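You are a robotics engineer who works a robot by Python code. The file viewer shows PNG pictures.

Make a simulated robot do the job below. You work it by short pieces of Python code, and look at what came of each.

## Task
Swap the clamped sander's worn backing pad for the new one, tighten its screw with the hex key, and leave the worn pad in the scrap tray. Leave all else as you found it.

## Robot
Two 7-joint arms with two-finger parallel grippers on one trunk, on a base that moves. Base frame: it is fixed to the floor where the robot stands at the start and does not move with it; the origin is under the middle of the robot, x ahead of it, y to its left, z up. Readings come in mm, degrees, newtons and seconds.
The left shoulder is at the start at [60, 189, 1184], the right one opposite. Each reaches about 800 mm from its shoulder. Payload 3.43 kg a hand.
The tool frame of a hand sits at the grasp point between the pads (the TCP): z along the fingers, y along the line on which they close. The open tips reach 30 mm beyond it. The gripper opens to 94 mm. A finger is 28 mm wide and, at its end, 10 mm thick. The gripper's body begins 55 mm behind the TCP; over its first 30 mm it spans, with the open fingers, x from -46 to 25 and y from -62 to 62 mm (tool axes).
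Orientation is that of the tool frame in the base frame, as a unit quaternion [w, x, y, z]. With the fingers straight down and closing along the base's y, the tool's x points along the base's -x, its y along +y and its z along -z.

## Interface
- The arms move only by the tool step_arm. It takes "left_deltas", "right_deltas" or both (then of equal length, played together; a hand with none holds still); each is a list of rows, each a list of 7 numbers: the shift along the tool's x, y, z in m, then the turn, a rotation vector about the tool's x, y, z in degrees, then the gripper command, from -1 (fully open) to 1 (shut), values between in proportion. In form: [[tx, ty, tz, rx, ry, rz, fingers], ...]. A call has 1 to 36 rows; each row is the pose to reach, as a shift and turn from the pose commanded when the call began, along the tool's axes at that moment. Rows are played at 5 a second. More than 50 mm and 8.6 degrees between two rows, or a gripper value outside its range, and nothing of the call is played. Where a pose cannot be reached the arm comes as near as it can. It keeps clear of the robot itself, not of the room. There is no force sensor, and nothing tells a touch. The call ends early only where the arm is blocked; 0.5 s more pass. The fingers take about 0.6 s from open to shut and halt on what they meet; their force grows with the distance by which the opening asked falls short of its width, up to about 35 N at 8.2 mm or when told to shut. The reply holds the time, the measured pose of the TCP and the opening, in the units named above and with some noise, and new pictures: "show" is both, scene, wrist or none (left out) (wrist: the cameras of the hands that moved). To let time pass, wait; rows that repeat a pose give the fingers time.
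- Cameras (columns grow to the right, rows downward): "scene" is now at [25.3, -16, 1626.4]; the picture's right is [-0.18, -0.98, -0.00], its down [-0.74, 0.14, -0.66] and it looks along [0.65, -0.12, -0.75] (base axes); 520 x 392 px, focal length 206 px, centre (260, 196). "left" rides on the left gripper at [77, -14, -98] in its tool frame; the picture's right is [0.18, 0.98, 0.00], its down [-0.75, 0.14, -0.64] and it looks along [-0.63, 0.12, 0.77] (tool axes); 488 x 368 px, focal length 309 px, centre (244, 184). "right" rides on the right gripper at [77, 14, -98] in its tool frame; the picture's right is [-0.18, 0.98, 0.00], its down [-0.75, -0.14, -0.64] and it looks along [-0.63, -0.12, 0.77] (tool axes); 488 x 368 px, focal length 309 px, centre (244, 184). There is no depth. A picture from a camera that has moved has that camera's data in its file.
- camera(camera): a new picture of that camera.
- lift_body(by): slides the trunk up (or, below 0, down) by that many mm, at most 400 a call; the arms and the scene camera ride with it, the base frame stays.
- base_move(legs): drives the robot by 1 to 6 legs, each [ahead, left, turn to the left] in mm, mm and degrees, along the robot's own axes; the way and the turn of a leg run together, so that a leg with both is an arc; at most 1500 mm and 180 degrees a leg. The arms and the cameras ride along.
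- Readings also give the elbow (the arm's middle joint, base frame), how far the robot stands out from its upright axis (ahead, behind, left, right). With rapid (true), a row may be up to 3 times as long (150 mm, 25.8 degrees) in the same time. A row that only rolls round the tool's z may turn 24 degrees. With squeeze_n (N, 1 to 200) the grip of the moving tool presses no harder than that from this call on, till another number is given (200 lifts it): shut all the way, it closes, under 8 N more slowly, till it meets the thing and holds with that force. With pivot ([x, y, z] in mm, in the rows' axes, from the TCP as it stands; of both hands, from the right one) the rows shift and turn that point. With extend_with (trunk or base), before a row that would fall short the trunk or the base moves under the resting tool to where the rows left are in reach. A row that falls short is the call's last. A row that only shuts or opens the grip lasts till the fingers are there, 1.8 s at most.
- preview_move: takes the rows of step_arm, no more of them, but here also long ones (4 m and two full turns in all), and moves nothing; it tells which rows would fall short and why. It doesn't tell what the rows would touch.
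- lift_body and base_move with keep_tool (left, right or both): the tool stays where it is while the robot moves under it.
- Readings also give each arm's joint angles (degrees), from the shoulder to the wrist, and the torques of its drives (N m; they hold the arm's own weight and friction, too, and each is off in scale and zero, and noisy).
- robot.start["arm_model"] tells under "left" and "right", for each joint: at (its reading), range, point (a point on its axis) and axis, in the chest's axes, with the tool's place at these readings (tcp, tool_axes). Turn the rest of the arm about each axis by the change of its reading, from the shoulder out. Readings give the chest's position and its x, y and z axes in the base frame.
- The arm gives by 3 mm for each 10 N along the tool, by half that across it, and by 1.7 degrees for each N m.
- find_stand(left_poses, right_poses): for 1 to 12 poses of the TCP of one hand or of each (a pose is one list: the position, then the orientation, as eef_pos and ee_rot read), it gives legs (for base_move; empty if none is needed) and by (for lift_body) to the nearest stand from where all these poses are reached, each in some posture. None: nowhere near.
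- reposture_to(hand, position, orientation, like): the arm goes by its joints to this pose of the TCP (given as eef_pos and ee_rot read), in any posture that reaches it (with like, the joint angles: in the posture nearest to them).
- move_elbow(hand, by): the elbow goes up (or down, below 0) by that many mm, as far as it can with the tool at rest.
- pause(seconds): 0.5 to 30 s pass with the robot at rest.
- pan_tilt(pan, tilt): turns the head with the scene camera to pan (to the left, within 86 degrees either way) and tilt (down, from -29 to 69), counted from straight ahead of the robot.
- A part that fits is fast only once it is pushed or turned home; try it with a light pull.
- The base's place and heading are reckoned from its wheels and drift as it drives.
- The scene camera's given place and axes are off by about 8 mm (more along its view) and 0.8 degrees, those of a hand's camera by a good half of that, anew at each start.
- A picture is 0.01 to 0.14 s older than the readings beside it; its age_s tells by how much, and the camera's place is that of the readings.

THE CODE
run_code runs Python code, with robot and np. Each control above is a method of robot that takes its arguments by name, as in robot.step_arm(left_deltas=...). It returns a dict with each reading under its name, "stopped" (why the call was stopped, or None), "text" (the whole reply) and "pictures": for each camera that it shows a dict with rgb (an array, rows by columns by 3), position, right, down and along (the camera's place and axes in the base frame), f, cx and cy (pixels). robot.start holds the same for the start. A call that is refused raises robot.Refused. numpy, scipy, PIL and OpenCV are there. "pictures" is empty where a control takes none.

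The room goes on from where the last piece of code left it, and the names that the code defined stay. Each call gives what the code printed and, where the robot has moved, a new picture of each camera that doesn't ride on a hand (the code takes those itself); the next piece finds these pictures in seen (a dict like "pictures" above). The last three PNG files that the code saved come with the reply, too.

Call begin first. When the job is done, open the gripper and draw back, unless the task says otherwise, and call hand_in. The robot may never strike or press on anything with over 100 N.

Request:
begin()

```text
The code runs in /workdir/runs/start0.
t: 0.0
left_eef_pos: [407.8, 64.1, 1132.5]
left_ee_rot: [0.0, -0.001, 1.0, 0.001]
left_grip_width: 94.0
left_joint angles: [-19.7, 12.3, 11.8, 101.9, 0.0, 54.0, 19.7]
left_joint torques: [-0.02, -9.92, -7.56, -4.18, 0.02, -0.04, -0.02]
left_elbow: [183.5, 142.4, 1470.0]
right_eef_pos: [304.0, -174.2, 1098.2]
right_ee_rot: [-0.001, 0.0, 1.0, 0.0]
right_grip_width: 93.9
right_joint angles: [-3.7, -9.7, 22.5, 126.9, 0.0, 40.4, 3.7]
right_joint torques: [-0.54, -5.35, -6.29, -3.84, 0.04, 0.08, 0.01]
right_elbow: [103.5, -185.6, 1488.0]
trunk travel left (down, up): [-756.0, 234.0]
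robot x, y, heading: [0.1, -1.5, 0.3]
stands out: [459.0, 230.0, 272.0, 259.0]
chest position: [0.3, -1.3, 1182.8]
chest axes: [[1.0, 0.0, -0.0009], [0.0, 1.0, 0.0003], [0.0009, -0.0003, 1.0]]
head pan, tilt: [-10.5, 48.6]
at 0 s; pictures: scene
```

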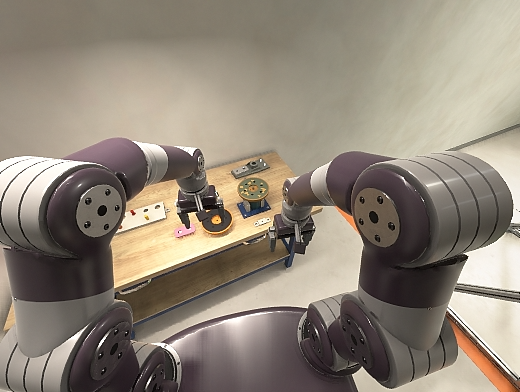

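```python
from PIL import Image
import numpy as np, json
print({k:(v if k not in('pictures',) else list(v.keys())) for k,v in robot.start.items()})
def save(pic,name,scale=2,crop=None):
    im=Image.fromarray(pic['rgb'].astype(np.uint8))
    if crop: im=im.crop(crop)
    im=im.resize((int(im.width*scale),int(im.height*scale)),Image.LANCZOS)
    im.save(name)
r=robot.camera(camera='scene'); ps=r['pictures']['scene']
save(ps,'s.png',5,(100,130,340,300))
r=robot.camera(camera='left'); pl=r['pictures']['left'];save(pl,'l.png')
r=robot.camera(camera='right'); pr=r['pictures']['right'];save(pr,'r.png')
print({k:v for k,v in pl.items() if k!='rgb'})
print(r['text'])
```

```text
{'stopped': None, 'text': 't: 0.0\nleft_eef_pos: [407.8, 64.1, 1132.5]\nleft_ee_rot: [0.0, -0.001, 1.0, 0.001]\nleft_grip_width: 94.0\nleft_joint angles: [-19.7, 12.3, 11.8, 101.9, 0.0, 54.0, 19.7]\nleft_joint torques: [-0.02, -9.92, -7.56, -4.18, 0.02, -0.04, -0.02]\nleft_elbow: [183.5, 142.4, 1470.0]\nright_eef_pos: [304.0, -174.2, 1098.2]\nright_ee_rot: [-0.001, 0.0, 1.0, 0.0]\nright_grip_width: 93.9\nright_joint angles: [-3.7, -9.7, 22.5, 126.9, 0.0, 40.4, 3.7]\nright_joint torques: [-0.54, -5.35, -6.29, -3.84, 0.04, 0.08, 0.01]\nright_elbow: [103.5, -185.6, 1488.0]\ntrunk travel left (down, up): [-756.0, 234.0]\nrobot x, y, heading: [0.1, -1.5, 0.3]\nstands out: [459.0, 230.0, 272.0, 259.0]\nchest position: [0.3, -1.3, 1182.8]\nchest axes: [[1.0, 0.0, -0.0009], [0.0, 1.0, 0.0003], [0.0009, -0.0003, 1.0]]\nhead pan, tilt: [-10.5, 48.6]', 't': 0.0, 'left_eef_pos': [407.8, 64.1, 1132.5], 'left_ee_rot': [0.0, -0.001, 1.0, 0.001], 'left_grip_width': 94.0, 'left_joint angles': [-19.7, 12.3, 11.8, 101.9, 0.0, 54.0, 19.7], 'left_joint torques': [-0.02, -9.92, -7.56, -4.18, 0.02, -0.04, -0.02], 'left_elbow':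 [183.5, 142.4, 1470.0], 'right_eef_pos': [304.0, -174.2, 1098.2], 'right_ee_rot': [-0.001, 0.0, 1.0, 0.0], 'right_grip_width': 93.9, 'right_joint angles': [-3.7, -9.7, 22.5, 126.9, 0.0, 40.4, 3.7], 'right_joint torques': [-0.54, -5.35, -6.29, -3.84, 0.04, 0.08, 0.01], 'right_elbow': [103.5, -185.6, 1488.0], 'trunk travel left (down, up)': [-756.0, 234.0], 'robot x, y, heading': [0.1, -1.5, 0.3], 'stands out': [459.0, 230.0, 272.0, 259.0], 'chest position': [0.3, -1.3, 1182.8], 'chest axes': [[1.0, 0.0, -0.0009], [0.0, 1.0, 0.0003], [0.0009, -0.0003, 1.0]], 'head pan, tilt': [-10.5, 48.6], 'pictures': ['scene', 'right', 'left'], 'arm_model': {'left': {'at': [-19.73, 12.3, 11.83, 101.88, 0.0, 53.99, 19.73], 'range': [[-129.0, 129.0], [-18.0, 155.0], [-26.0, 95.0], [2.0, 147.0], [-164.0, 164.0], [-115.0, 55.0], [-172.0, 172.0]], 'point': [[59.0, 189.1, -99.6], [58.9, 189.2, 0.4], [90.6, 177.8, 155.5], [181.4, 145.3, 286.4], [266.5, 114.7, 263.6], [406.7, 64.5, 155.6], [406.7, 64.4, 85.6]], 'axis': [[-0.0009, 0.0003, 1.0], [0.3376, 0.9413, 0.0], [0.3376, 0.9413, 0.0], [0.3376, 0.9413, 0.0], [-0.762, 0.2733, 0.5871], [0.3376, 0.9413, 0.0001], [-0.001, 0.0003, 1.0]], 'slides': [False, False, False, False, False, False, False], 'tcp': [406.9, 64.4, -49.4], 'tool_axes': [[-1.0, 0.0, -0.001], [0.0, 1.0, -0.0003], [0.001, -0.0003, -1.0]]}, 'right': {'at': [-3.66, -9.75, 22.46, 126.87, -0.02, 40.42, 3.68], 'range': [[-129.0, 129.0], [-18.0, 155.0], [-26.0, 95.0], [2.0, 147.0], [-164.0, 164.0], [-115.0, 55.0], [-172.0, 172.0]], 'point': [[59.0, -188.5, -99.5], [58.9, -188.5, 0.5], [32.0, -190.2, 157.0], [100.5, -185.7, 304.3], [182.8, -180.5, 260.9], [302.0, -172.9, 121.0], [302.0, -172.9, 51.0]], 'axis': [[0.0009, -0.0003, -1.0], [-0.0638, 0.998, -0.0003], [-0.0638, 0.998, -0.0003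], [-0.0638, 0.998, -0.0003], [0.6477, 0.0411, -0.7607], [-0.0641, 0.9979, -0.0006], [0.0009, -0.0006, -1.0]], 'slides': [False, False, False, False, False, False, False], 'tcp': [302.2, -173.0, -84.0], 'tool_axes': [[-1.0, 0.0001, -0.0009], [0.0001, 1.0, -0.0006], [0.0009, -0.0006, -1.0]]}}}
{'position': array([ 333.8,   49.6, 1232. ]), 'right': array([-0.1841,  0.9829,  0.0034]), 'down': array([0.7545, 0.139 , 0.6413]), 'along': array([ 0.6299,  0.1206, -0.7673]), 'f': 308.9, 'cx': 244.0, 'cy': 184.0, 'age_s': 0.031}
taken
at 0 s; pictures: s.png, l.png, r.png
```

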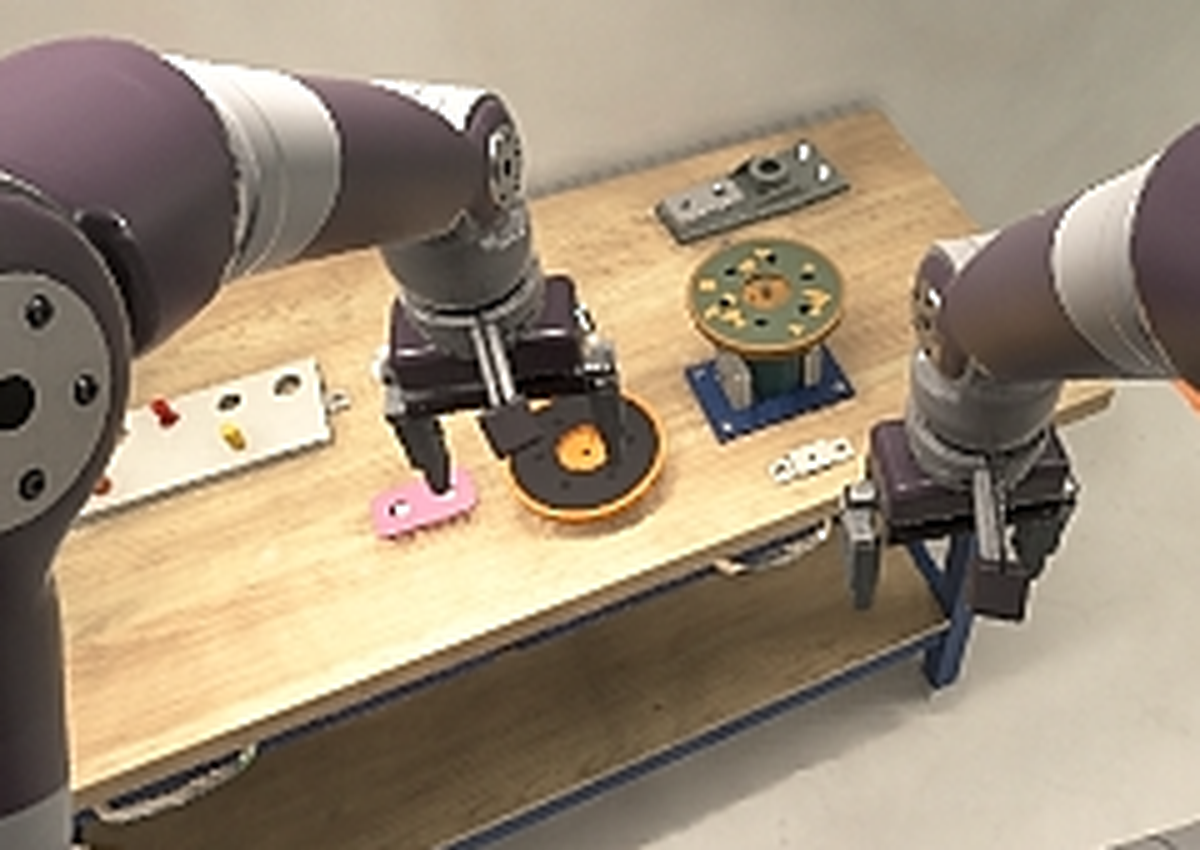

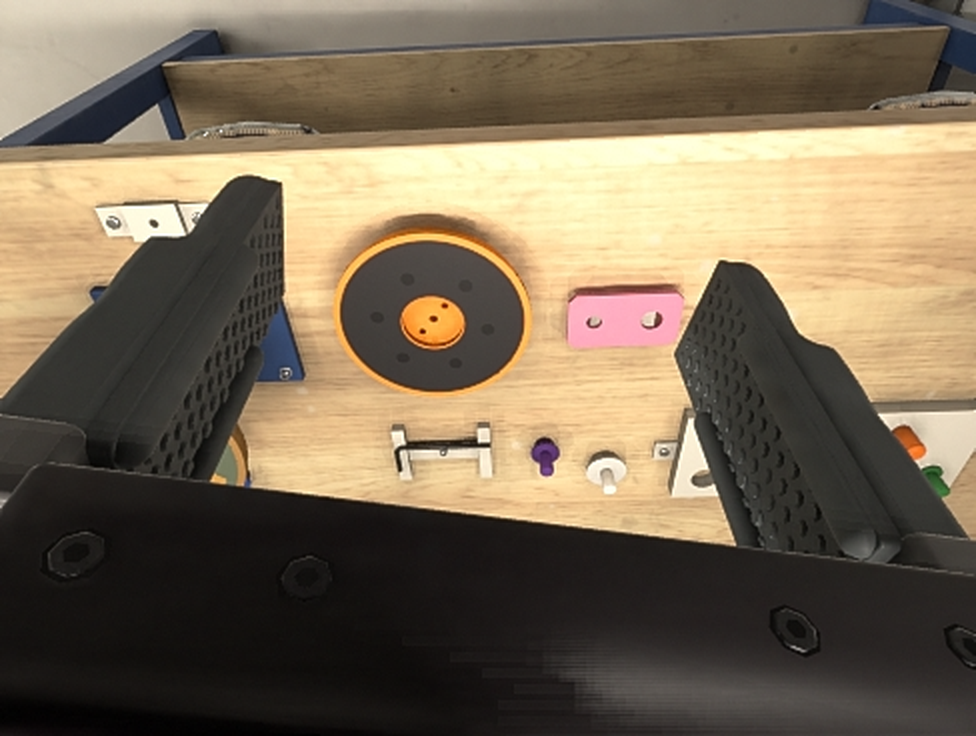

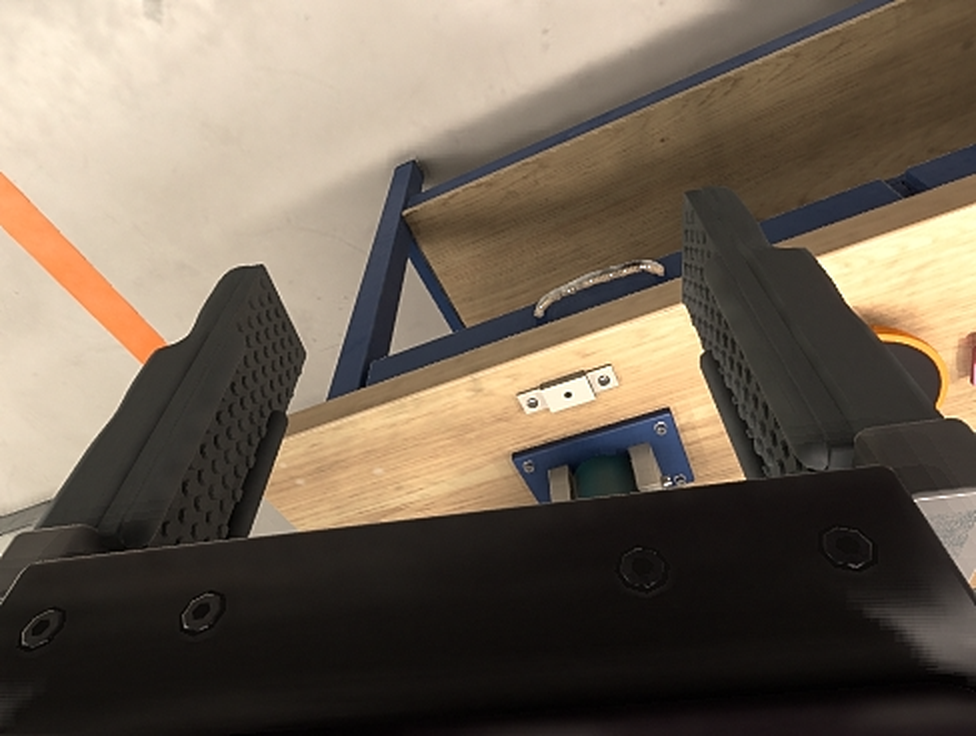

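```python
from scipy.spatial.transform import Rotation as R
np.set_printoptions(precision=1,suppress=True,linewidth=150)
def ray(p,u,v):
    d=np.array(p['along'])+np.array(p['right'])*(u-p['cx'])/p['f']+np.array(p['down'])*(v-p['cy'])/p['f']
    return np.array(p['position'],float),d/np.linalg.norm(d)
def onz(p,u,v,z):
    o,d=ray(p,u,v); return o+d*(z-o[2])/d[2]
def proj(p,X):
    X=np.array(X,float)-np.array(p['position']); z=X@np.array(p['along'])
    return np.stack([p['cx']+p['f']*(X@np.array(p['right']))/z,p['cy']+p['f']*(X@np.array(p['down']))/z],-1)
def tri(obs):
    A=np.zeros((3,3));b=np.zeros(3);rs=[]
    for p,u,v in obs:
        o,d=ray(p,u,v);M=np.eye(3)-np.outer(d,d);A+=M;b+=M@o;rs.append((o,M))
    X=np.linalg.solve(A,b)
    return X,[round(float(np.linalg.norm(M@(X-o))),1) for o,M in rs]
print('newpad',tri([(ps,100+585/5,130+451/5),(pl,433/2,319/2)]))
print('white blk',tri([(ps,100+811/5,130+458/5),(pl,154/2,223/2),(pr,568/2,395/2)]))
print('pink',tri([(ps,100+399/5,130+510/5),(pl,652/2,320/2)]))
print('blue',tri([(ps,100+727/5,130+428/5),(pr,661/2,428/2)]))
```

```text
newpad (array([ 462.4,   55.4, 1038.8]), [8.1, 8.1])
white blk (array([ 577.4, -144.6,  816.6]), [19.3, 6.7, 13.5])
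pink (array([691. , 304.7, 663.4]), [5.9, 5.9])
blue (array([649.5, -66.4, 789. ]), [15.7, 15.7])
at 0 s; pictures: none, as the robot has not moved
```

```python
def q2R(q): return R.from_quat([q[1],q[2],q[3],q[0]])
def R2q(r):
    q=r.as_quat(); return [float(q[3]),float(q[0]),float(q[1]),float(q[2])]
S={'last':robot.start}
def upd(r):
    if 'left_eef_pos' in r: S['last']=r
    return r
def pose(h):
    r=S['last']; return np.array(r[h+'_eef_pos'],float),q2R(r[h+'_ee_rot'])
GR={'left':-1.0,'right':-1.0}
CMD={h:pose(h) for h in('left','right')}
DOWN=R.from_matrix(np.array([[-1,0,0],[0,1,0],[0,0,-1]],float).T)
def ori(yaw=0,pitch=0,roll=0):
    # yaw about base z; pitch>0 swings the fingers forward (along the yawed x); roll about yawed x
    return R.from_euler('z',yaw,degrees=True)*R.from_euler('y',-pitch,degrees=True)*R.from_euler('x',roll,degrees=True)*DOWN
def gval(w): return float(np.clip(1-2*w/94.0,-1,1))
def mkrows(p0,R0,way,step=40,astep=7.5,g=None):
    rows=[];pp,RR=p0,R0
    for (p1,R1) in way:
        p1=np.array(p1,float)
        rv=(RR.inv()*R1).as_rotvec()
        n=max(1,int(np.ceil(max(np.linalg.norm(p1-pp)/step,np.degrees(np.linalg.norm(rv))/astep)-1e-6)))
        for i in range(1,n+1):
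            p=pp+(p1-pp)*i/n; Ri=RR*R.from_rotvec(rv*i/n)
            rows.append((p,Ri))
        pp,RR=p1,R1
    return rows
def rel(p0,R0,p,Ri,g):
    return [float(x) for x in list(R0.inv().apply(p-p0)/1000)+list(np.degrees((R0.inv()*Ri).as_rotvec()))]+[float(g)]
def status(h,r=None):
    r=r or S['last']
    p,Rr=np.array(r[h+'_eef_pos']),q2R(r[h+'_ee_rot'])
    e=np.degrees((Rr*CMD[h][1].inv()).as_rotvec())
    print(h,'t',r['t'],'pos',p,'err',p-CMD[h][0],'rerr',e,'w',r[h+'_grip_width'],'J',r[h+'_joint angles'],'stop',r['stopped'])
def play(h,poses,g=None,show='none',quiet=False,**kw):
    if g is not None: GR[h]=g
    r=None
    for i in range(0,len(poses),36):
        ch=poses[i:i+36]; p0,R0=CMD[h]
        rows=[rel(p0,R0,p,Ri,GR[h]) for p,Ri in ch]
        r=upd(robot.step_arm(**{h+'_deltas':rows},show=show,**kw))
        CMD[h]=(np.array(ch[-1][0],float),ch[-1][1])
        if r['stopped']:
            print('STOPPED',r['stopped']); status(h); CMD[h]=pose(h); return r
    if not quiet: status(h)
    return r
def go(h,p=None,Rt=None,g=None,step=40,astep=7.5,hold=0,**kw):
    p0,R0=CMD[h]
    p=p0 if p is None else np.array(p,float); Rt=R0 if Rt is None else Rt
    ps_=mkrows(p0,R0,[(p,Rt)],step,astep)
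    ps_+= [ps_[-1]]*hold
    return play(h,ps_,g,**kw)
def prev(h,way):
    p0,R0=CMD[h]
    rows=[rel(p0,R0,np.array(p,float),Ri,GR[h]) for p,Ri in way]
    r=robot.preview_move(**{h+'_deltas':rows}); print(r['text']); return r
def cam(c):
    r=robot.camera(camera=c); return r['pictures'][c]
CMD['left']=(CMD['left'][0],ori()); CMD['right']=(CMD['right'][0],ori())
r=go('left',[408,-20+200,1132])
print(r['text'])
pl2=cam('left'); save(pl2,'l.png')
```

```text
left t 1.7 pos [ 409.7  178.9 1136. ] err [ 1.7 -1.1  4. ] rerr [0.1 0.1 0.1] w 94.0 J [-1.8, 8.3, 12.9, 105.9, 0.0, 53.0, 1.8] stop None
t: 1.7
left_eef_pos: [409.7, 178.9, 1136.0]
left_ee_rot: [-0.001, -0.001, 1.0, 0.001]
left_grip_width: 94.0
left_joint angles: [-1.8, 8.3, 12.9, 105.9, 0.0, 53.0, 1.8]
left_joint torques: [0.0, -9.39, -7.3, -3.99, -0.02, -0.08, -0.02]
left_elbow: [173.2, 184.5, 1475.5]
right_eef_pos: [304.1, -173.9, 1098.6]
right_ee_rot: [-0.001, 0.0, 1.0, 0.0]
right_grip_width: 93.9
right_joint angles: [-3.6, -9.7, 22.4, 126.8, 0.0, 40.5, 3.6]
right_joint torques: [-0.48, -5.21, -6.33, -3.76, 0.06, 0.04, 0.0]
right_elbow: [103.5, -185.6, 1488.0]
left joints allow a turn about the tool's z of: [170.0, -170.0]
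trunk travel left (down, up): [-756.0, 234.0]
robot x, y, heading: [0.1, -1.5, 0.3]
stands out: [456.0, 230.0, 256.0, 258.0]
chest position: [0.3, -0.9, 1182.8]
chest axes: [[1.0, 0.0001, -0.0009], [-0.0001, 1.0, -0.0001], [0.0009, 0.0001, 1.0]]
head pan, tilt: [-10.5, 48.6]
at 2 s; pictures: scene, l.png
```

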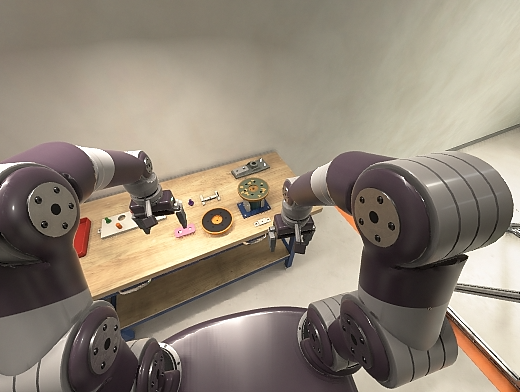

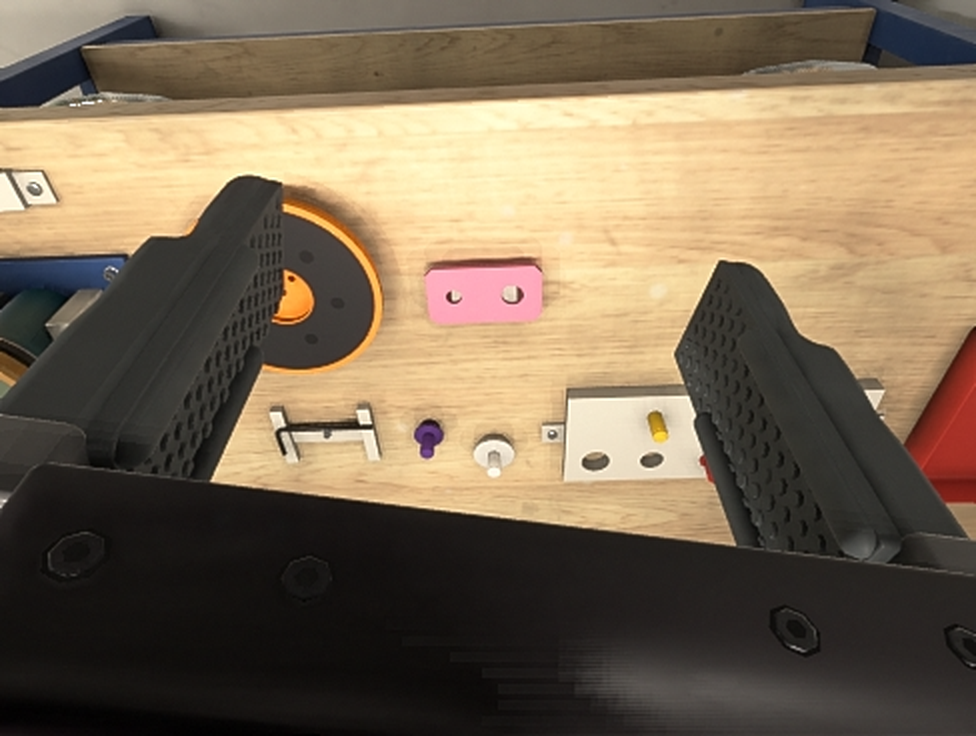

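```python
print('pink big',tri([(pl2,513/2,294/2),(pl,652/2,320/2)]))
print('pink small',tri([(pl2,454/2,296/2),(pl,594/2,321/2)]))
print('rest screw',tri([(pl2,327/2,434/2),(pl,443/2,452/2)]))
print('plate screw',tri([(pl2,553/2,434/2),(pl,664/2,452/2)]))
print('white screw',tri([(pl2,35/2,188/2),(pl,198/2,218/2),(pr,603/2,380/2)]))
print('blue screw',tri([(pl2,111/2,273/2),(pl,286/2,374/2),(pr,681/2,481/2)]))
save(seen['scene'],'s.png',4,(60,130,350,320))
for i in range(3): 
    r=upd(robot.pause(seconds=0.5)); print(r['left_eef_pos'],r['right_eef_pos'])
```

```text
pink big (array([584.4, 228.4, 837.7]), [1.5, 1.5])
pink small (array([594.9, 184.6, 836.3]), [1.1, 1.1])
rest screw (array([777.3,  90.1, 825.6]), [1.3, 1.3])
plate screw (array([739.8, 300.8, 824.4]), [1.5, 1.5])
white screw (array([ 579.5, -125.9,  805. ]), [2.1, 2.5, 1.8])
blue screw (array([639.6, -61.2, 863.2]), [31.7, 29.6, 17.7])
[409.7, 178.9, 1136.0] [304.1, -174.0, 1098.6]
[409.7, 178.9, 1136.0] [304.0, -174.0, 1098.6]
[409.7, 178.9, 1136.0] [304.0, -174.0, 1098.6]
at 3 s; pictures: scene, s.png
```

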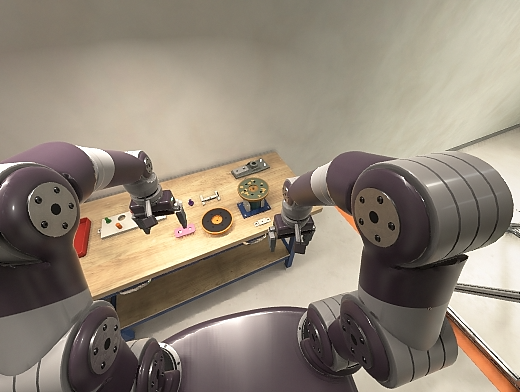

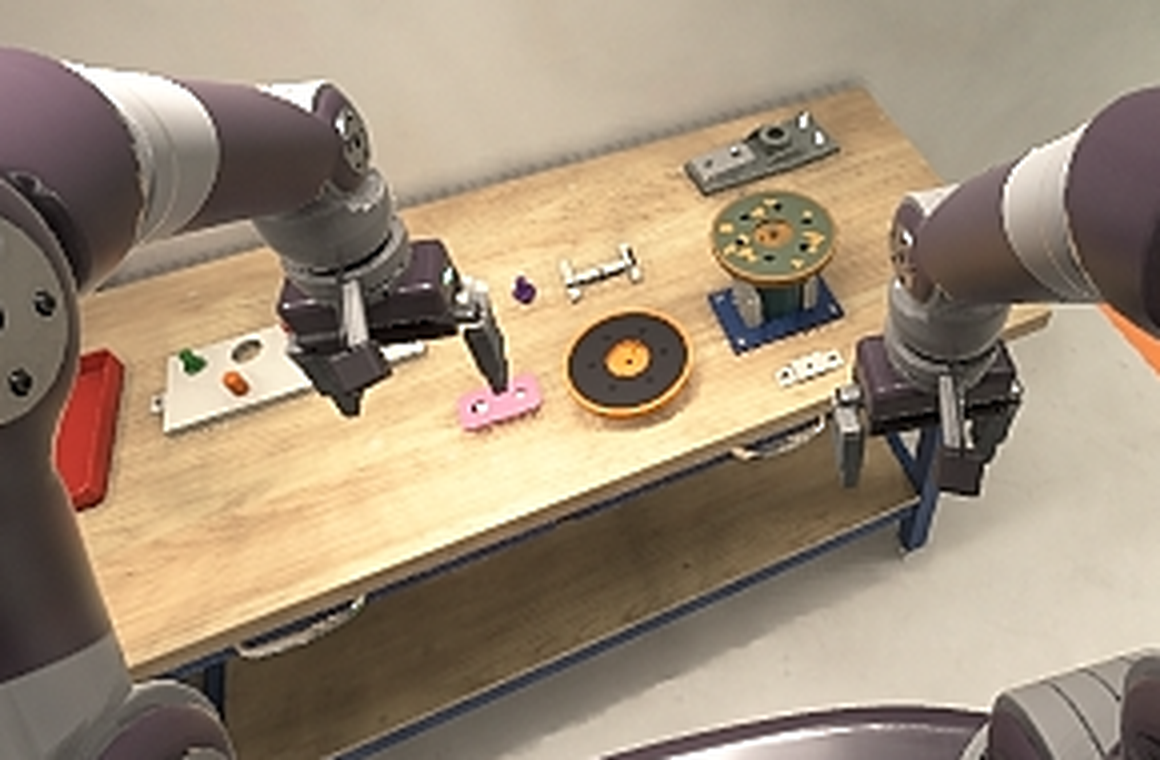

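```python
ps=seen['scene']
def sc(u,v,z): return onz(ps,60+u/4,130+v/4,z)
for n,(u,v,z) in dict(edgeL=(135,668,820),edgeR=(1045,315,820),backR=(862,88,820),backL=(100,290,820),sander=(773,234,950),newpad=(628,360,850),blk=(810,367,825),key=(600,271,835),tray=(100,430,830)).items(): print(n,sc(u,v,z))
print(onz(pl,0,150/2,820),onz(pl,487,122/2,820),onz(pl2,0,121/2,820),onz(pl2,487,78/2,820))
r=go('right',[400,-330,1180],ori(0,0))
p=cam('right'); save(p,'r.png')
```

```text
edgeL [352.3 538.8 820. ]
edgeR [ 586.7 -426.8  820. ]
backR [1075.8 -310.7  820. ]
backL [841.7 734.7 820. ]
sander [ 661.3 -102.1  950. ]
newpad [590.6  78.8 850. ]
blk [ 560.3 -126.3  825. ]
key [745.5 109.2 835. ]
tray [616.5 652.2 830. ]
[ 544.3 -241.9  820. ] [408.4 388.3 820. ] [ 524.1 -126.3  820. ] [384.2 482.  820. ]
right t 5.4 pos [ 375.5 -295.8 1158.6] err [-24.5  34.2 -21.4] rerr [0.  0.1 0. ] w 93.9 J [18.7, 3.0, 14.6, 106.6, 0.0, 55.9, -18.7] stop None
at 5 s; pictures: scene, r.png
```

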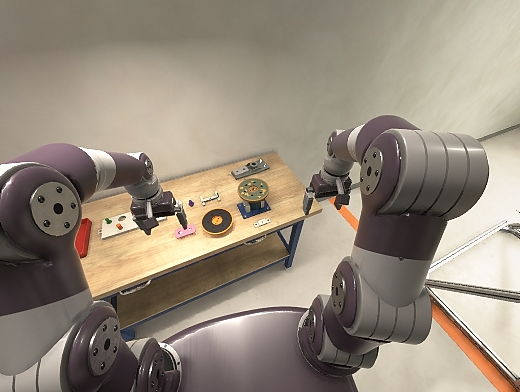

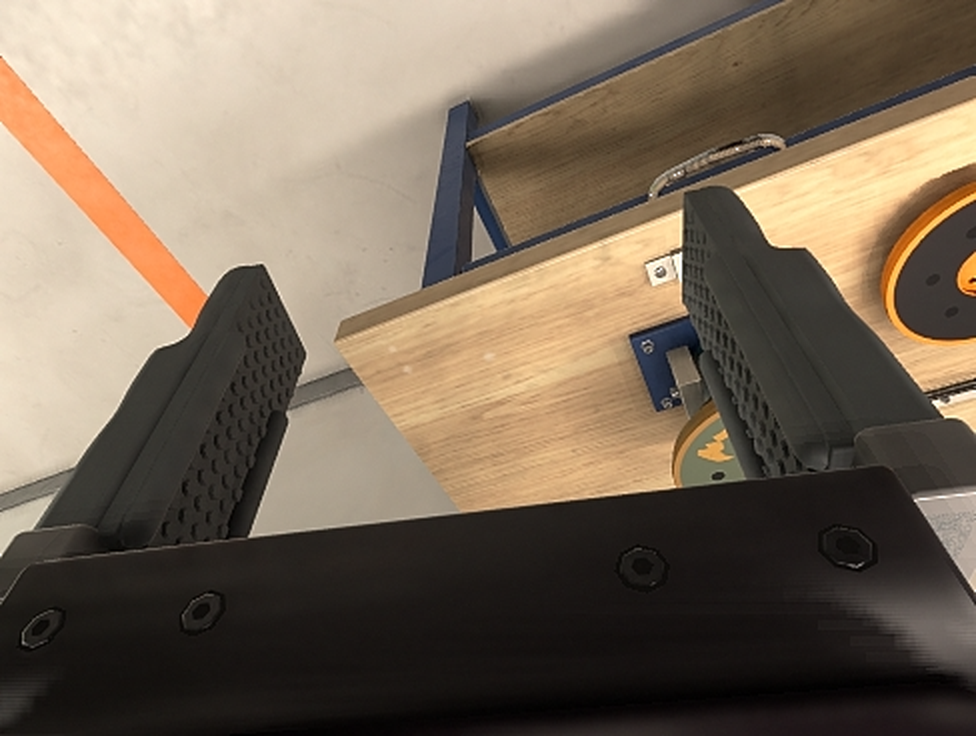

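```python
print(S['last']['text'][:700])
print([k for k in S['last'].keys()])
CMD['right']=(pose('right')[0],ori())
r=go('right',[370,-270,1120])
r=go('left',[400,180,1120])
```

```text
t: 5.4
left_eef_pos: [409.9, 178.6, 1135.9]
left_ee_rot: [-0.001, -0.001, 1.0, 0.001]
left_grip_width: 94.0
left_joint angles: [-1.8, 8.1, 14.2, 105.6, 0.0, 52.1, 1.8]
left_joint torques: [0.03, -9.25, -7.45, -4.14, 0.04, -0.05, -0.04]
left_elbow: [175.4, 183.6, 1480.6]
right_eef_pos: [375.5, -295.8, 1158.6]
right_ee_rot: [-0.001, 0.0, 1.0, 0.0]
right_grip_width: 93.9
right_joint angles: [18.7, 3.0, 14.6, 106.6, 0.0, 55.9, -18.7]
right_joint torques: [-0.14, -8.45, -7.42, -4.35, 0.05, 0.04, -0.01]
right_elbow: [144.0, -218.1, 1487.9]
right hand out of reach, approached as far as the arm can: row 5 (row 5: joint 6 at its end (1 is at the shoulder); short by 12.0 mm and 0.0 degrees)
right join
['stopped', 'text', 't', 'left_eef_pos', 'left_ee_rot', 'left_grip_width', 'left_joint angles', 'left_joint torques', 'left_elbow', 'right_eef_pos', 'right_ee_rot', 'right_grip_width', 'right_joint angles', 'right_joint torques', 'right_elbow', 'right hand out of reach, approached as far as the arm can', "right joints allow a turn about the tool's z of", 'trunk travel left (down, up)', 'robot x, y, heading', 'stands out', 'chest position', 'chest axes', 'head pan, tilt', 'pictures']
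right t 6.4 pos [ 372.7 -270.  1120. ] err [2.7 0.  0. ] rerr [0.  0.1 0. ] w 93.9 J [14.5, 3.0, 18.6, 110.9, -0.1, 47.7, -14.4] stop None
left t 6.9 pos [ 400.9  177.3 1121.9] err [ 0.9 -2.7  1.9] rerr [0.1 0.1 0.1] w 94.0 J [-1.8, 7.3, 15.7, 108.0, 0.0, 49.1, 1.8] stop None
at 7 s; pictures: scene
```

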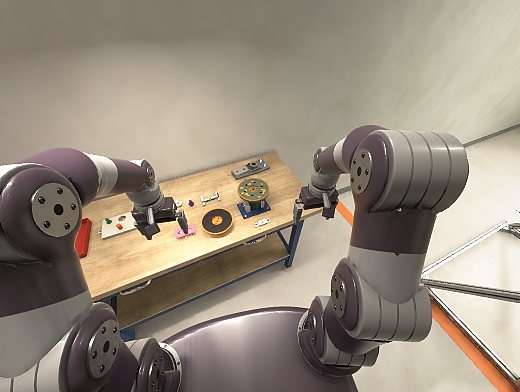

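```python
def play(h,poses,g=None,show='none',quiet=False,**kw):
    if g is not None: GR[h]=g
    r=None
    for i in range(0,len(poses),36):
        ch=poses[i:i+36]; p0,R0=CMD[h]
        rows=[rel(p0,R0,p,Ri,GR[h]) for p,Ri in ch]
        r=upd(robot.step_arm(**{h+'_deltas':rows},show=show,**kw))
        CMD[h]=(np.array(ch[-1][0],float),ch[-1][1])
        odd=[k for k in r if ('reach' in k or 'block' in k or 'short' in k)]
        if r['stopped'] or odd:
            print('STOPPED',r['stopped'],[(k,r[k]) for k in odd]); status(h); CMD[h]=pose(h); S['fail']=True; return r
    S['fail']=False
    if not quiet: status(h)
    return r
def sync():
    for h in('left','right'): CMD[h]=pose(h)
r=upd(robot.pause(seconds=1)); status('left'); status('right')
r=upd(robot.base_move(legs=[[0,0,12.7],[130,-130,0]])); print(r['text']); sync()
r=upd(robot.pan_tilt(pan=0,tilt=60))
save(r['pictures']['scene'],'s.png',2)
```

```text
left t 7.9 pos [ 401.2  177.2 1122.2] err [ 1.2 -2.8  2.2] rerr [0.1 0.1 0.1] w 94.0 J [-1.8, 7.3, 15.7, 108.0, 0.0, 49.1, 1.8] stop None
right t 7.9 pos [ 372.7 -267.9 1119.6] err [ 2.7  2.1 -0.4] rerr [0.  0.1 0. ] w 93.9 J [14.3, 3.0, 18.6, 110.8, 0.0, 47.7, -14.3] stop None
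t: 10.7
left_eef_pos: [512.7, 166.1, 1121.4]
left_ee_rot: [-0.001, -0.116, 0.993, 0.0]
left_grip_width: 94.0
left_joint angles: [-1.8, 7.2, 15.7, 108.0, 0.0, 49.1, 1.9]
left_joint torques: [0.09, -9.46, -7.52, -4.02, -0.04, 0.03, 0.02]
left_elbow: [287.0, 122.3, 1476.7]
right_eef_pos: [587.7, -276.3, 1118.3]
right_ee_rot: [-0.002, -0.116, 0.993, 0.001]
right_grip_width: 93.9
right_joint angles: [14.4, 3.0, 18.6, 110.8, 0.0, 47.7, -14.4]
right_joint torques: [-0.43, -9.04, -7.68, -4.02, 0.09, 0.15, 0.0]
right_elbow: [363.4, -272.6, 1480.9]
trunk travel left (down, up): [-761.0, 229.0]
robot x, y, heading: [160.6, -99.2, 13.5]
stands out: [449.0, 256.0, 263.0, 333.0]
chest position: [164.4, -100.5, 1187.9]
chest axes: [[0.9732, 0.23, -0.0023], [-0.23, 0.9732, 0.0012], [0.0025, -0.0007, 1.0]]
head pan, tilt: [-10.5, 48.6]
at 12 s; pictures: scene, s.png
```

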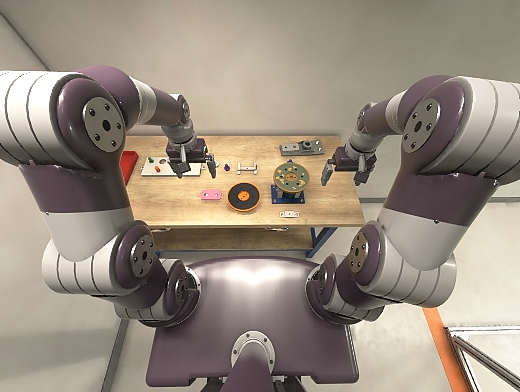

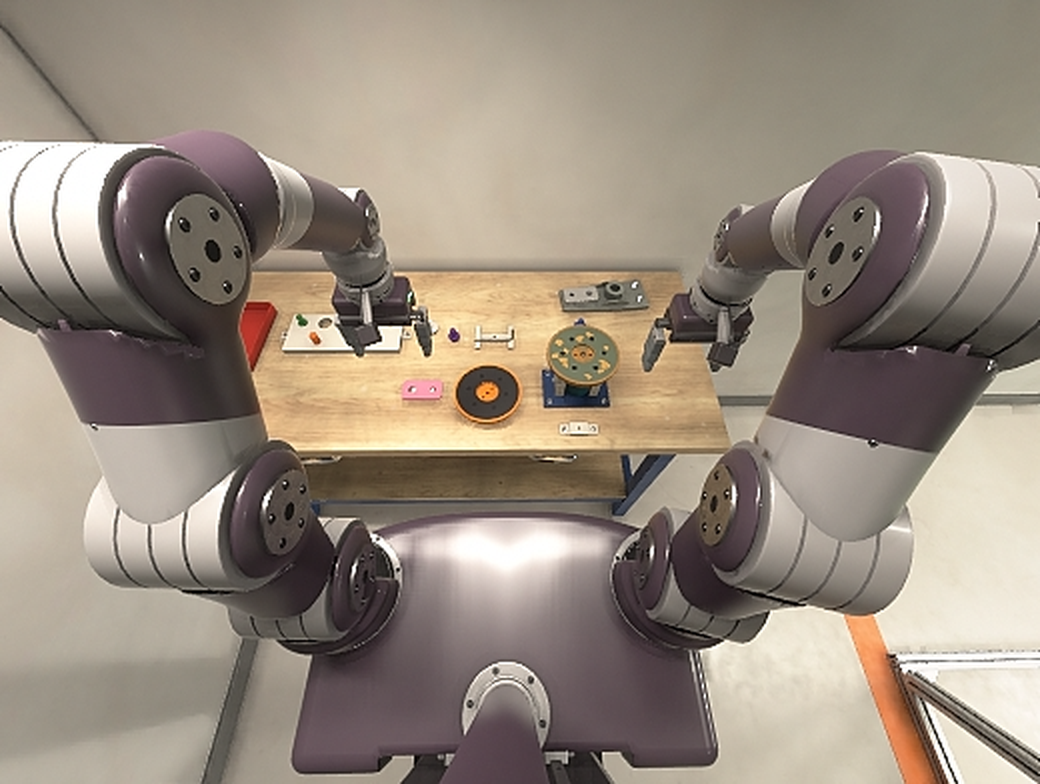

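```python
HW=13.3; RW=R.from_euler('z',-HW,degrees=True)
def pose(h,r=None):
    r=r or S['last']; return RW.apply(np.array(r[h+'_eef_pos'],float)),RW*q2R(r[h+'_ee_rot'])
def wpic(p):
    q=dict(p)
    for k in('position','right','down','along'): q[k]=RW.apply(np.array(p[k],float))
    return q
def cam(c):
    r=robot.camera(camera=c); p=wpic(r['pictures'][c]); p['cam']=c
    if c!='scene': p['tcp']=pose(c)
    return p
def status(h,r=None):
    r=r or S['last']
    p,Rr=pose(h,r)
    e=np.degrees((Rr*CMD[h][1].inv()).as_rotvec())
    print(h,'t',r['t'],'pos',p,'err',p-CMD[h][0],'rerr',e,'w',r[h+'_grip_width'],'J',r[h+'_joint angles'],'stop',r['stopped'])
sync()
for h in CMD: print(CMD[h][0],np.degrees((CMD[h][1]*DOWN.inv()).as_rotvec()))
ps=cam('scene')
for n,(u,v,z) in dict(edgeL=(270,449,820),edgeR=(730,450,820),backR=(680,272,820),sander=(583,353,950),newpad=(488,391,850),blk=(579,428,825),key=(494,337,835),tray=(260,330,830)).items(): print(n,onz(ps,u/2,v/2,z))
CAMOFF={'left':np.array([77,-14,-98.]),'right':np.array([77,14,-98.])}
CAMAX={'left':np.array([[0.1841,0.9829,0],[-0.7545,0.139,-0.6413],[-0.6299,0.1206,0.7673]]),'right':np.array([[-0.1841,0.9829,0],[-0.7545,-0.139,-0.6413],[-0.6299,-0.1206,0.7673]])}
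def lookpose(h,X,Rt,dist,u=244,v=140):
    a=CAMAX[h]; d=a[2]+a[0]*(u-244)/309+a[1]*(v-184)/309; d/=np.linalg.norm(d)
    return np.array(X,float)-Rt.apply(CAMOFF[h]+d*dist)
print(lookpose('right',[625,-250,950],ori(),250),lookpose('left',[760,-70,835],ori(),250))
print(RW.apply(S['last']['chest position']))
```

```text
[ 535.9   44.6 1122.2] [-0.1  0.   0. ]
[ 506.1 -403.  1118.8] [0.  0.1 0. ]
edgeL [471.1 381.2 820. ]
edgeR [ 468.2 -566.1  820. ]
backR [ 976.1 -561.8  820. ]
sander [ 619.8 -258.1  950. ]
newpad [591.5 -65.5 850. ]
blk [ 515.8 -258.2  825. ]
key [747.8 -72.7 835. ]
tray [773.1 491.2 830. ]
[ 572.7 -239.1 1064.5] [707.7 -80.9 949.5]
[ 136.1 -134.3 1189.2]
at 12 s; pictures: none, as the robot has not moved
```

```python
r=go('right',[560,-240,1100],ori())
a1=cam('right'); save(a1,'r.png',2.5)
r=go('left',[640,-60,1020],ori(0,10))
b1=cam('left'); save(b1,'l.png',2.5)
```

```text
right t 13.9 pos [ 560.9 -236.  1099.8] err [ 0.9  4.  -0.2] rerr [0.  0.1 0. ] w 93.9 J [-13.2, 13.7, 17.9, 99.9, 0.0, 48.5, 13.2] stop None
left t 15.5 pos [ 639.1  -59.5 1019.4] err [-0.9  0.5 -0.6] rerr [ 0.2  0.3 -0.1] w 94.0 J [-15.8, 29.7, 19.3, 89.9, -5.3, 31.7, 19.9] stop None
at 15 s; pictures: scene, r.png, l.png
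```

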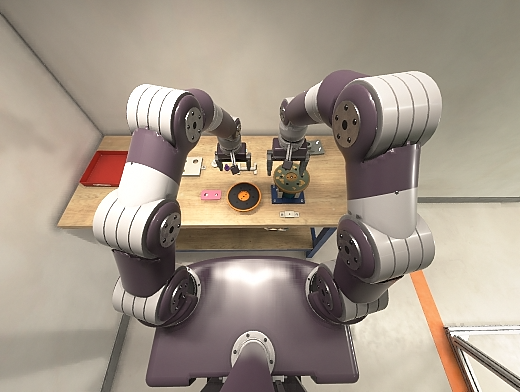

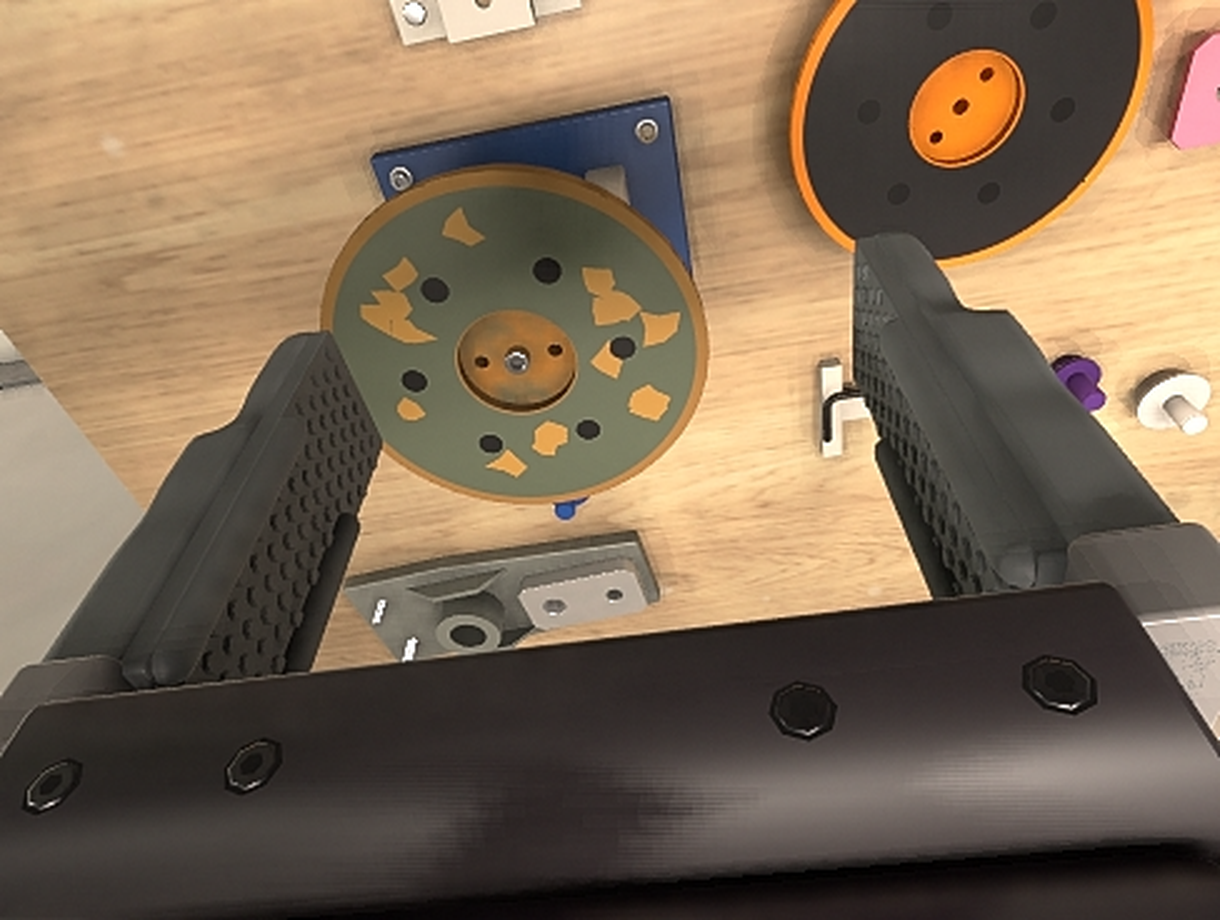

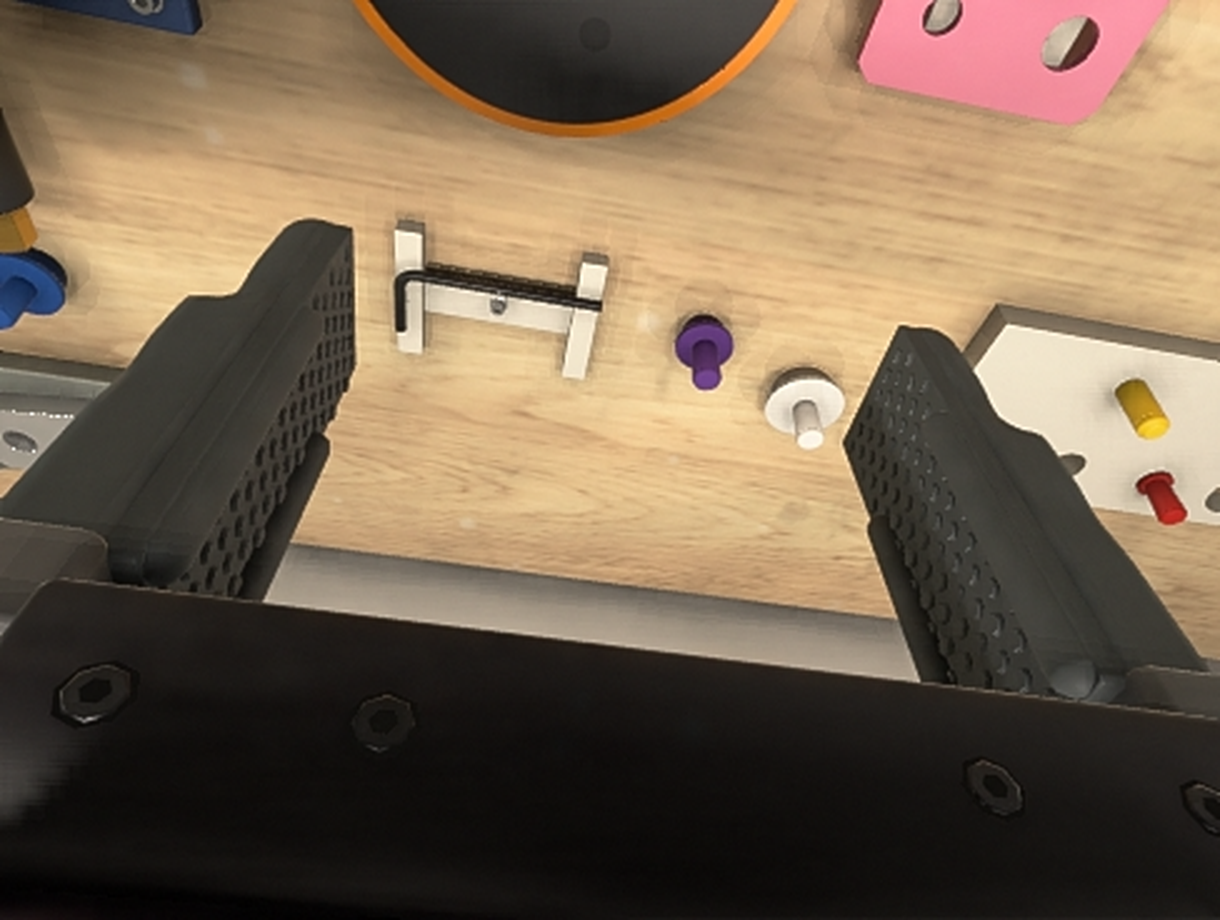

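```python
r=go('left',[560,60,1080],ori(0,0))
r=go('right',[600,-290,1070],ori(0,0))
a2=cam('right'); save(a2,'r.png',2.5)
```

```text
left t 16.7 pos [ 556.6   62.9 1078.5] err [-3.4  2.9 -1.5] rerr [-0.  -0.3 -0.2] w 94.0 J [0.9, 13.6, 18.9, 104.5, -0.1, 42.8, -1.0] stop None
right t 17.6 pos [ 599.6 -289.  1071.2] err [-0.4  1.   1.2] rerr [0.  0.1 0. ] w 93.9 J [-4.6, 21.3, 18.2, 93.7, 0.1, 46.9, 4.5] stop None
at 18 s; pictures: scene, r.png
```

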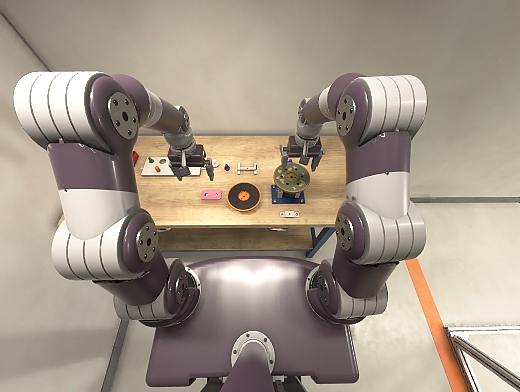

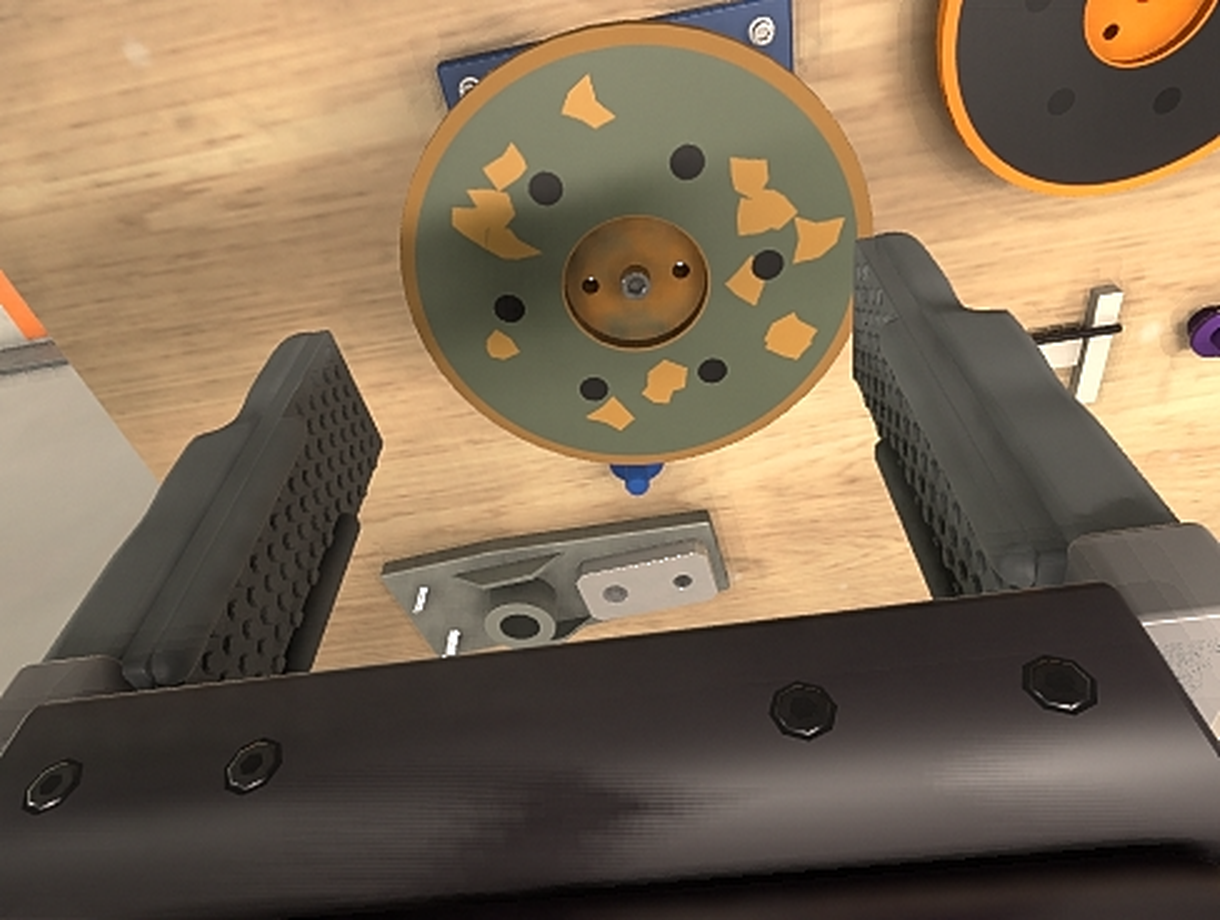

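```python
A=[(547,270),(434,290),(414,381),(490,443),(588,429),(622,347),(517,362),(482,362),(555,350)]
B=[(687,161),(546,188),(509,308),(594,388),(712,370),(767,264),(635,286),(590,286),(681,269)]
for a,b in zip(A,B): print(tri([(a1,a[0]/2.5,a[1]/2.5),(a2,b[0]/2.5,b[1]/2.5)]))
print(tri([(a1,646/2.5,130/2.5),(a2,762/2.5,30/2.5)]))
print(onz(a2,402/2.5,260/2.5,950),onz(a2,873/2.5,230/2.5,950))
```

```text
(array([ 604. , -268. ,  941.7]), [0.1, 0.1])
(array([ 603.6, -309.9,  943.1]), [0.0, 0.0])
(array([ 640.9, -331.5,  941.2]), [0.2, 0.2])
(array([ 676.1, -310. ,  942.8]), [0.1, 0.1])
(array([ 677.3, -268.1,  941.4]), [0.1, 0.1])
(array([ 640.2, -247.1,  942.2]), [0.0, 0.0])
(array([ 642.2, -289.6,  937.8]), [0.1, 0.1])
(array([ 641.7, -304.5,  933.9]), [0.1, 0.1])
(array([ 640. , -273.8,  936.5]), [0.2, 0.2])
(array([ 601.9, -227.1,  813.7]), [0.1, 0.1])
[ 614.5 -357.   950. ] [ 631.1 -216.6  950. ]
at 18 s; pictures: none, as the robot has not moved
```

```python
import cv2
from scipy import ndimage as ndi
PC=np.array([640.3,-289,942.])
r=upd(robot.lift_body(by=80)); sync()
print(CMD['left'][0],CMD['right'][0])
views=[(0,0,240),(-35,5,240),(-70,15,240),(-35,25,260),(0,30,250),(35,20,250),(70,10,240),(40,0,230),(0,0,215)]
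for y,pt,d in views:
    Rt=ori(y,pt); p=lookpose('right',PC,Rt,d,244,120); print(y,pt,p)
prev('right',[(lookpose('right',PC,ori(y,pt),d,244,120),ori(y,pt)) for y,pt,d in views]);
```

```text
[ 559.    61.8 1158.1] [ 600.5 -289.3 1149.7]
0 0 [ 606.  -281.4 1055.5]
-35 5 [ 608.5 -257.5 1052.1]
-70 15 [ 626.  -227.7 1042.8]
-35 25 [ 567.9 -226.9 1042.5]
0 30 [ 545.4 -280.5 1028.5]
35 20 [ 571.2 -327.  1043.6]
70 10 [ 614.9 -336.7 1047.9]
40 0 [ 613.3 -303.  1046.7]
0 0 [ 617.6 -283.7 1033.5]
right hand would fall short: row 6, 8, 9 (row 6: joint 2, 5 at its end (1 is at the shoulder); short by 45.0 mm and 29.0 degrees; another posture of the arm reaches the last pose; with extend_with the robot looks for a place from which the rows are in reach)
at 19 s; pictures: scene
```

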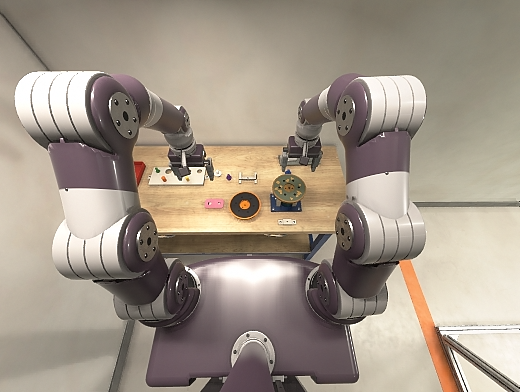

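```python
def ori2(yaw,tx=0,ty=0):
    # yaw, then tilt in the bench frame: tx>0 fingers swing to +x, ty>0 to +y
    return R.from_rotvec(np.radians([ty,-tx,0]))*R.from_euler('z',yaw,degrees=True)*DOWN
views=[(0,0,0,240),(-35,0,-15,240),(-75,0,0,240),(-120,0,10,240),(-50,-10,15,240),(0,-15,0,260),(35,0,15,250),(80,5,0,240),(120,0,-10,240),(40,10,-15,230),(0,0,0,205)]
uv=[(244,120),(200,90),(260,140),(240,100),(230,150),(250,70),(200,130),(270,100),(240,130),(240,120),(244,120)]
way=[(lookpose('right',PC,ori2(y,a,b),d,*u),ori2(y,a,b)) for (y,a,b,d),u in zip(views,uv)]
for w in way: print(w[0])
prev('right',way);
```

```text
[ 606.  -281.4 1055.5]
[ 654.1 -225.  1050. ]
[ 625.5 -242.  1047.8]
[ 657.7 -296.1 1062.6]
[ 642.8 -264.1 1055.2]
[ 669.  -290.7 1086.3]
[ 584.2 -305.7 1058. ]
[ 639.3 -315.7 1061.8]
[ 650.2 -310.  1057.3]
[ 594.1 -273.7 1039.6]
[ 622.2 -284.6 1024.7]
right hand would fall short: row 6, 7 (row 6: joint 6 at its end (1 is at the shoulder); short by 45.0 mm and 45.0 degrees; another posture of the arm reaches the last pose; with extend_with the robot looks for a place from which the rows are in reach)
at 19 s; pictures: scene
```

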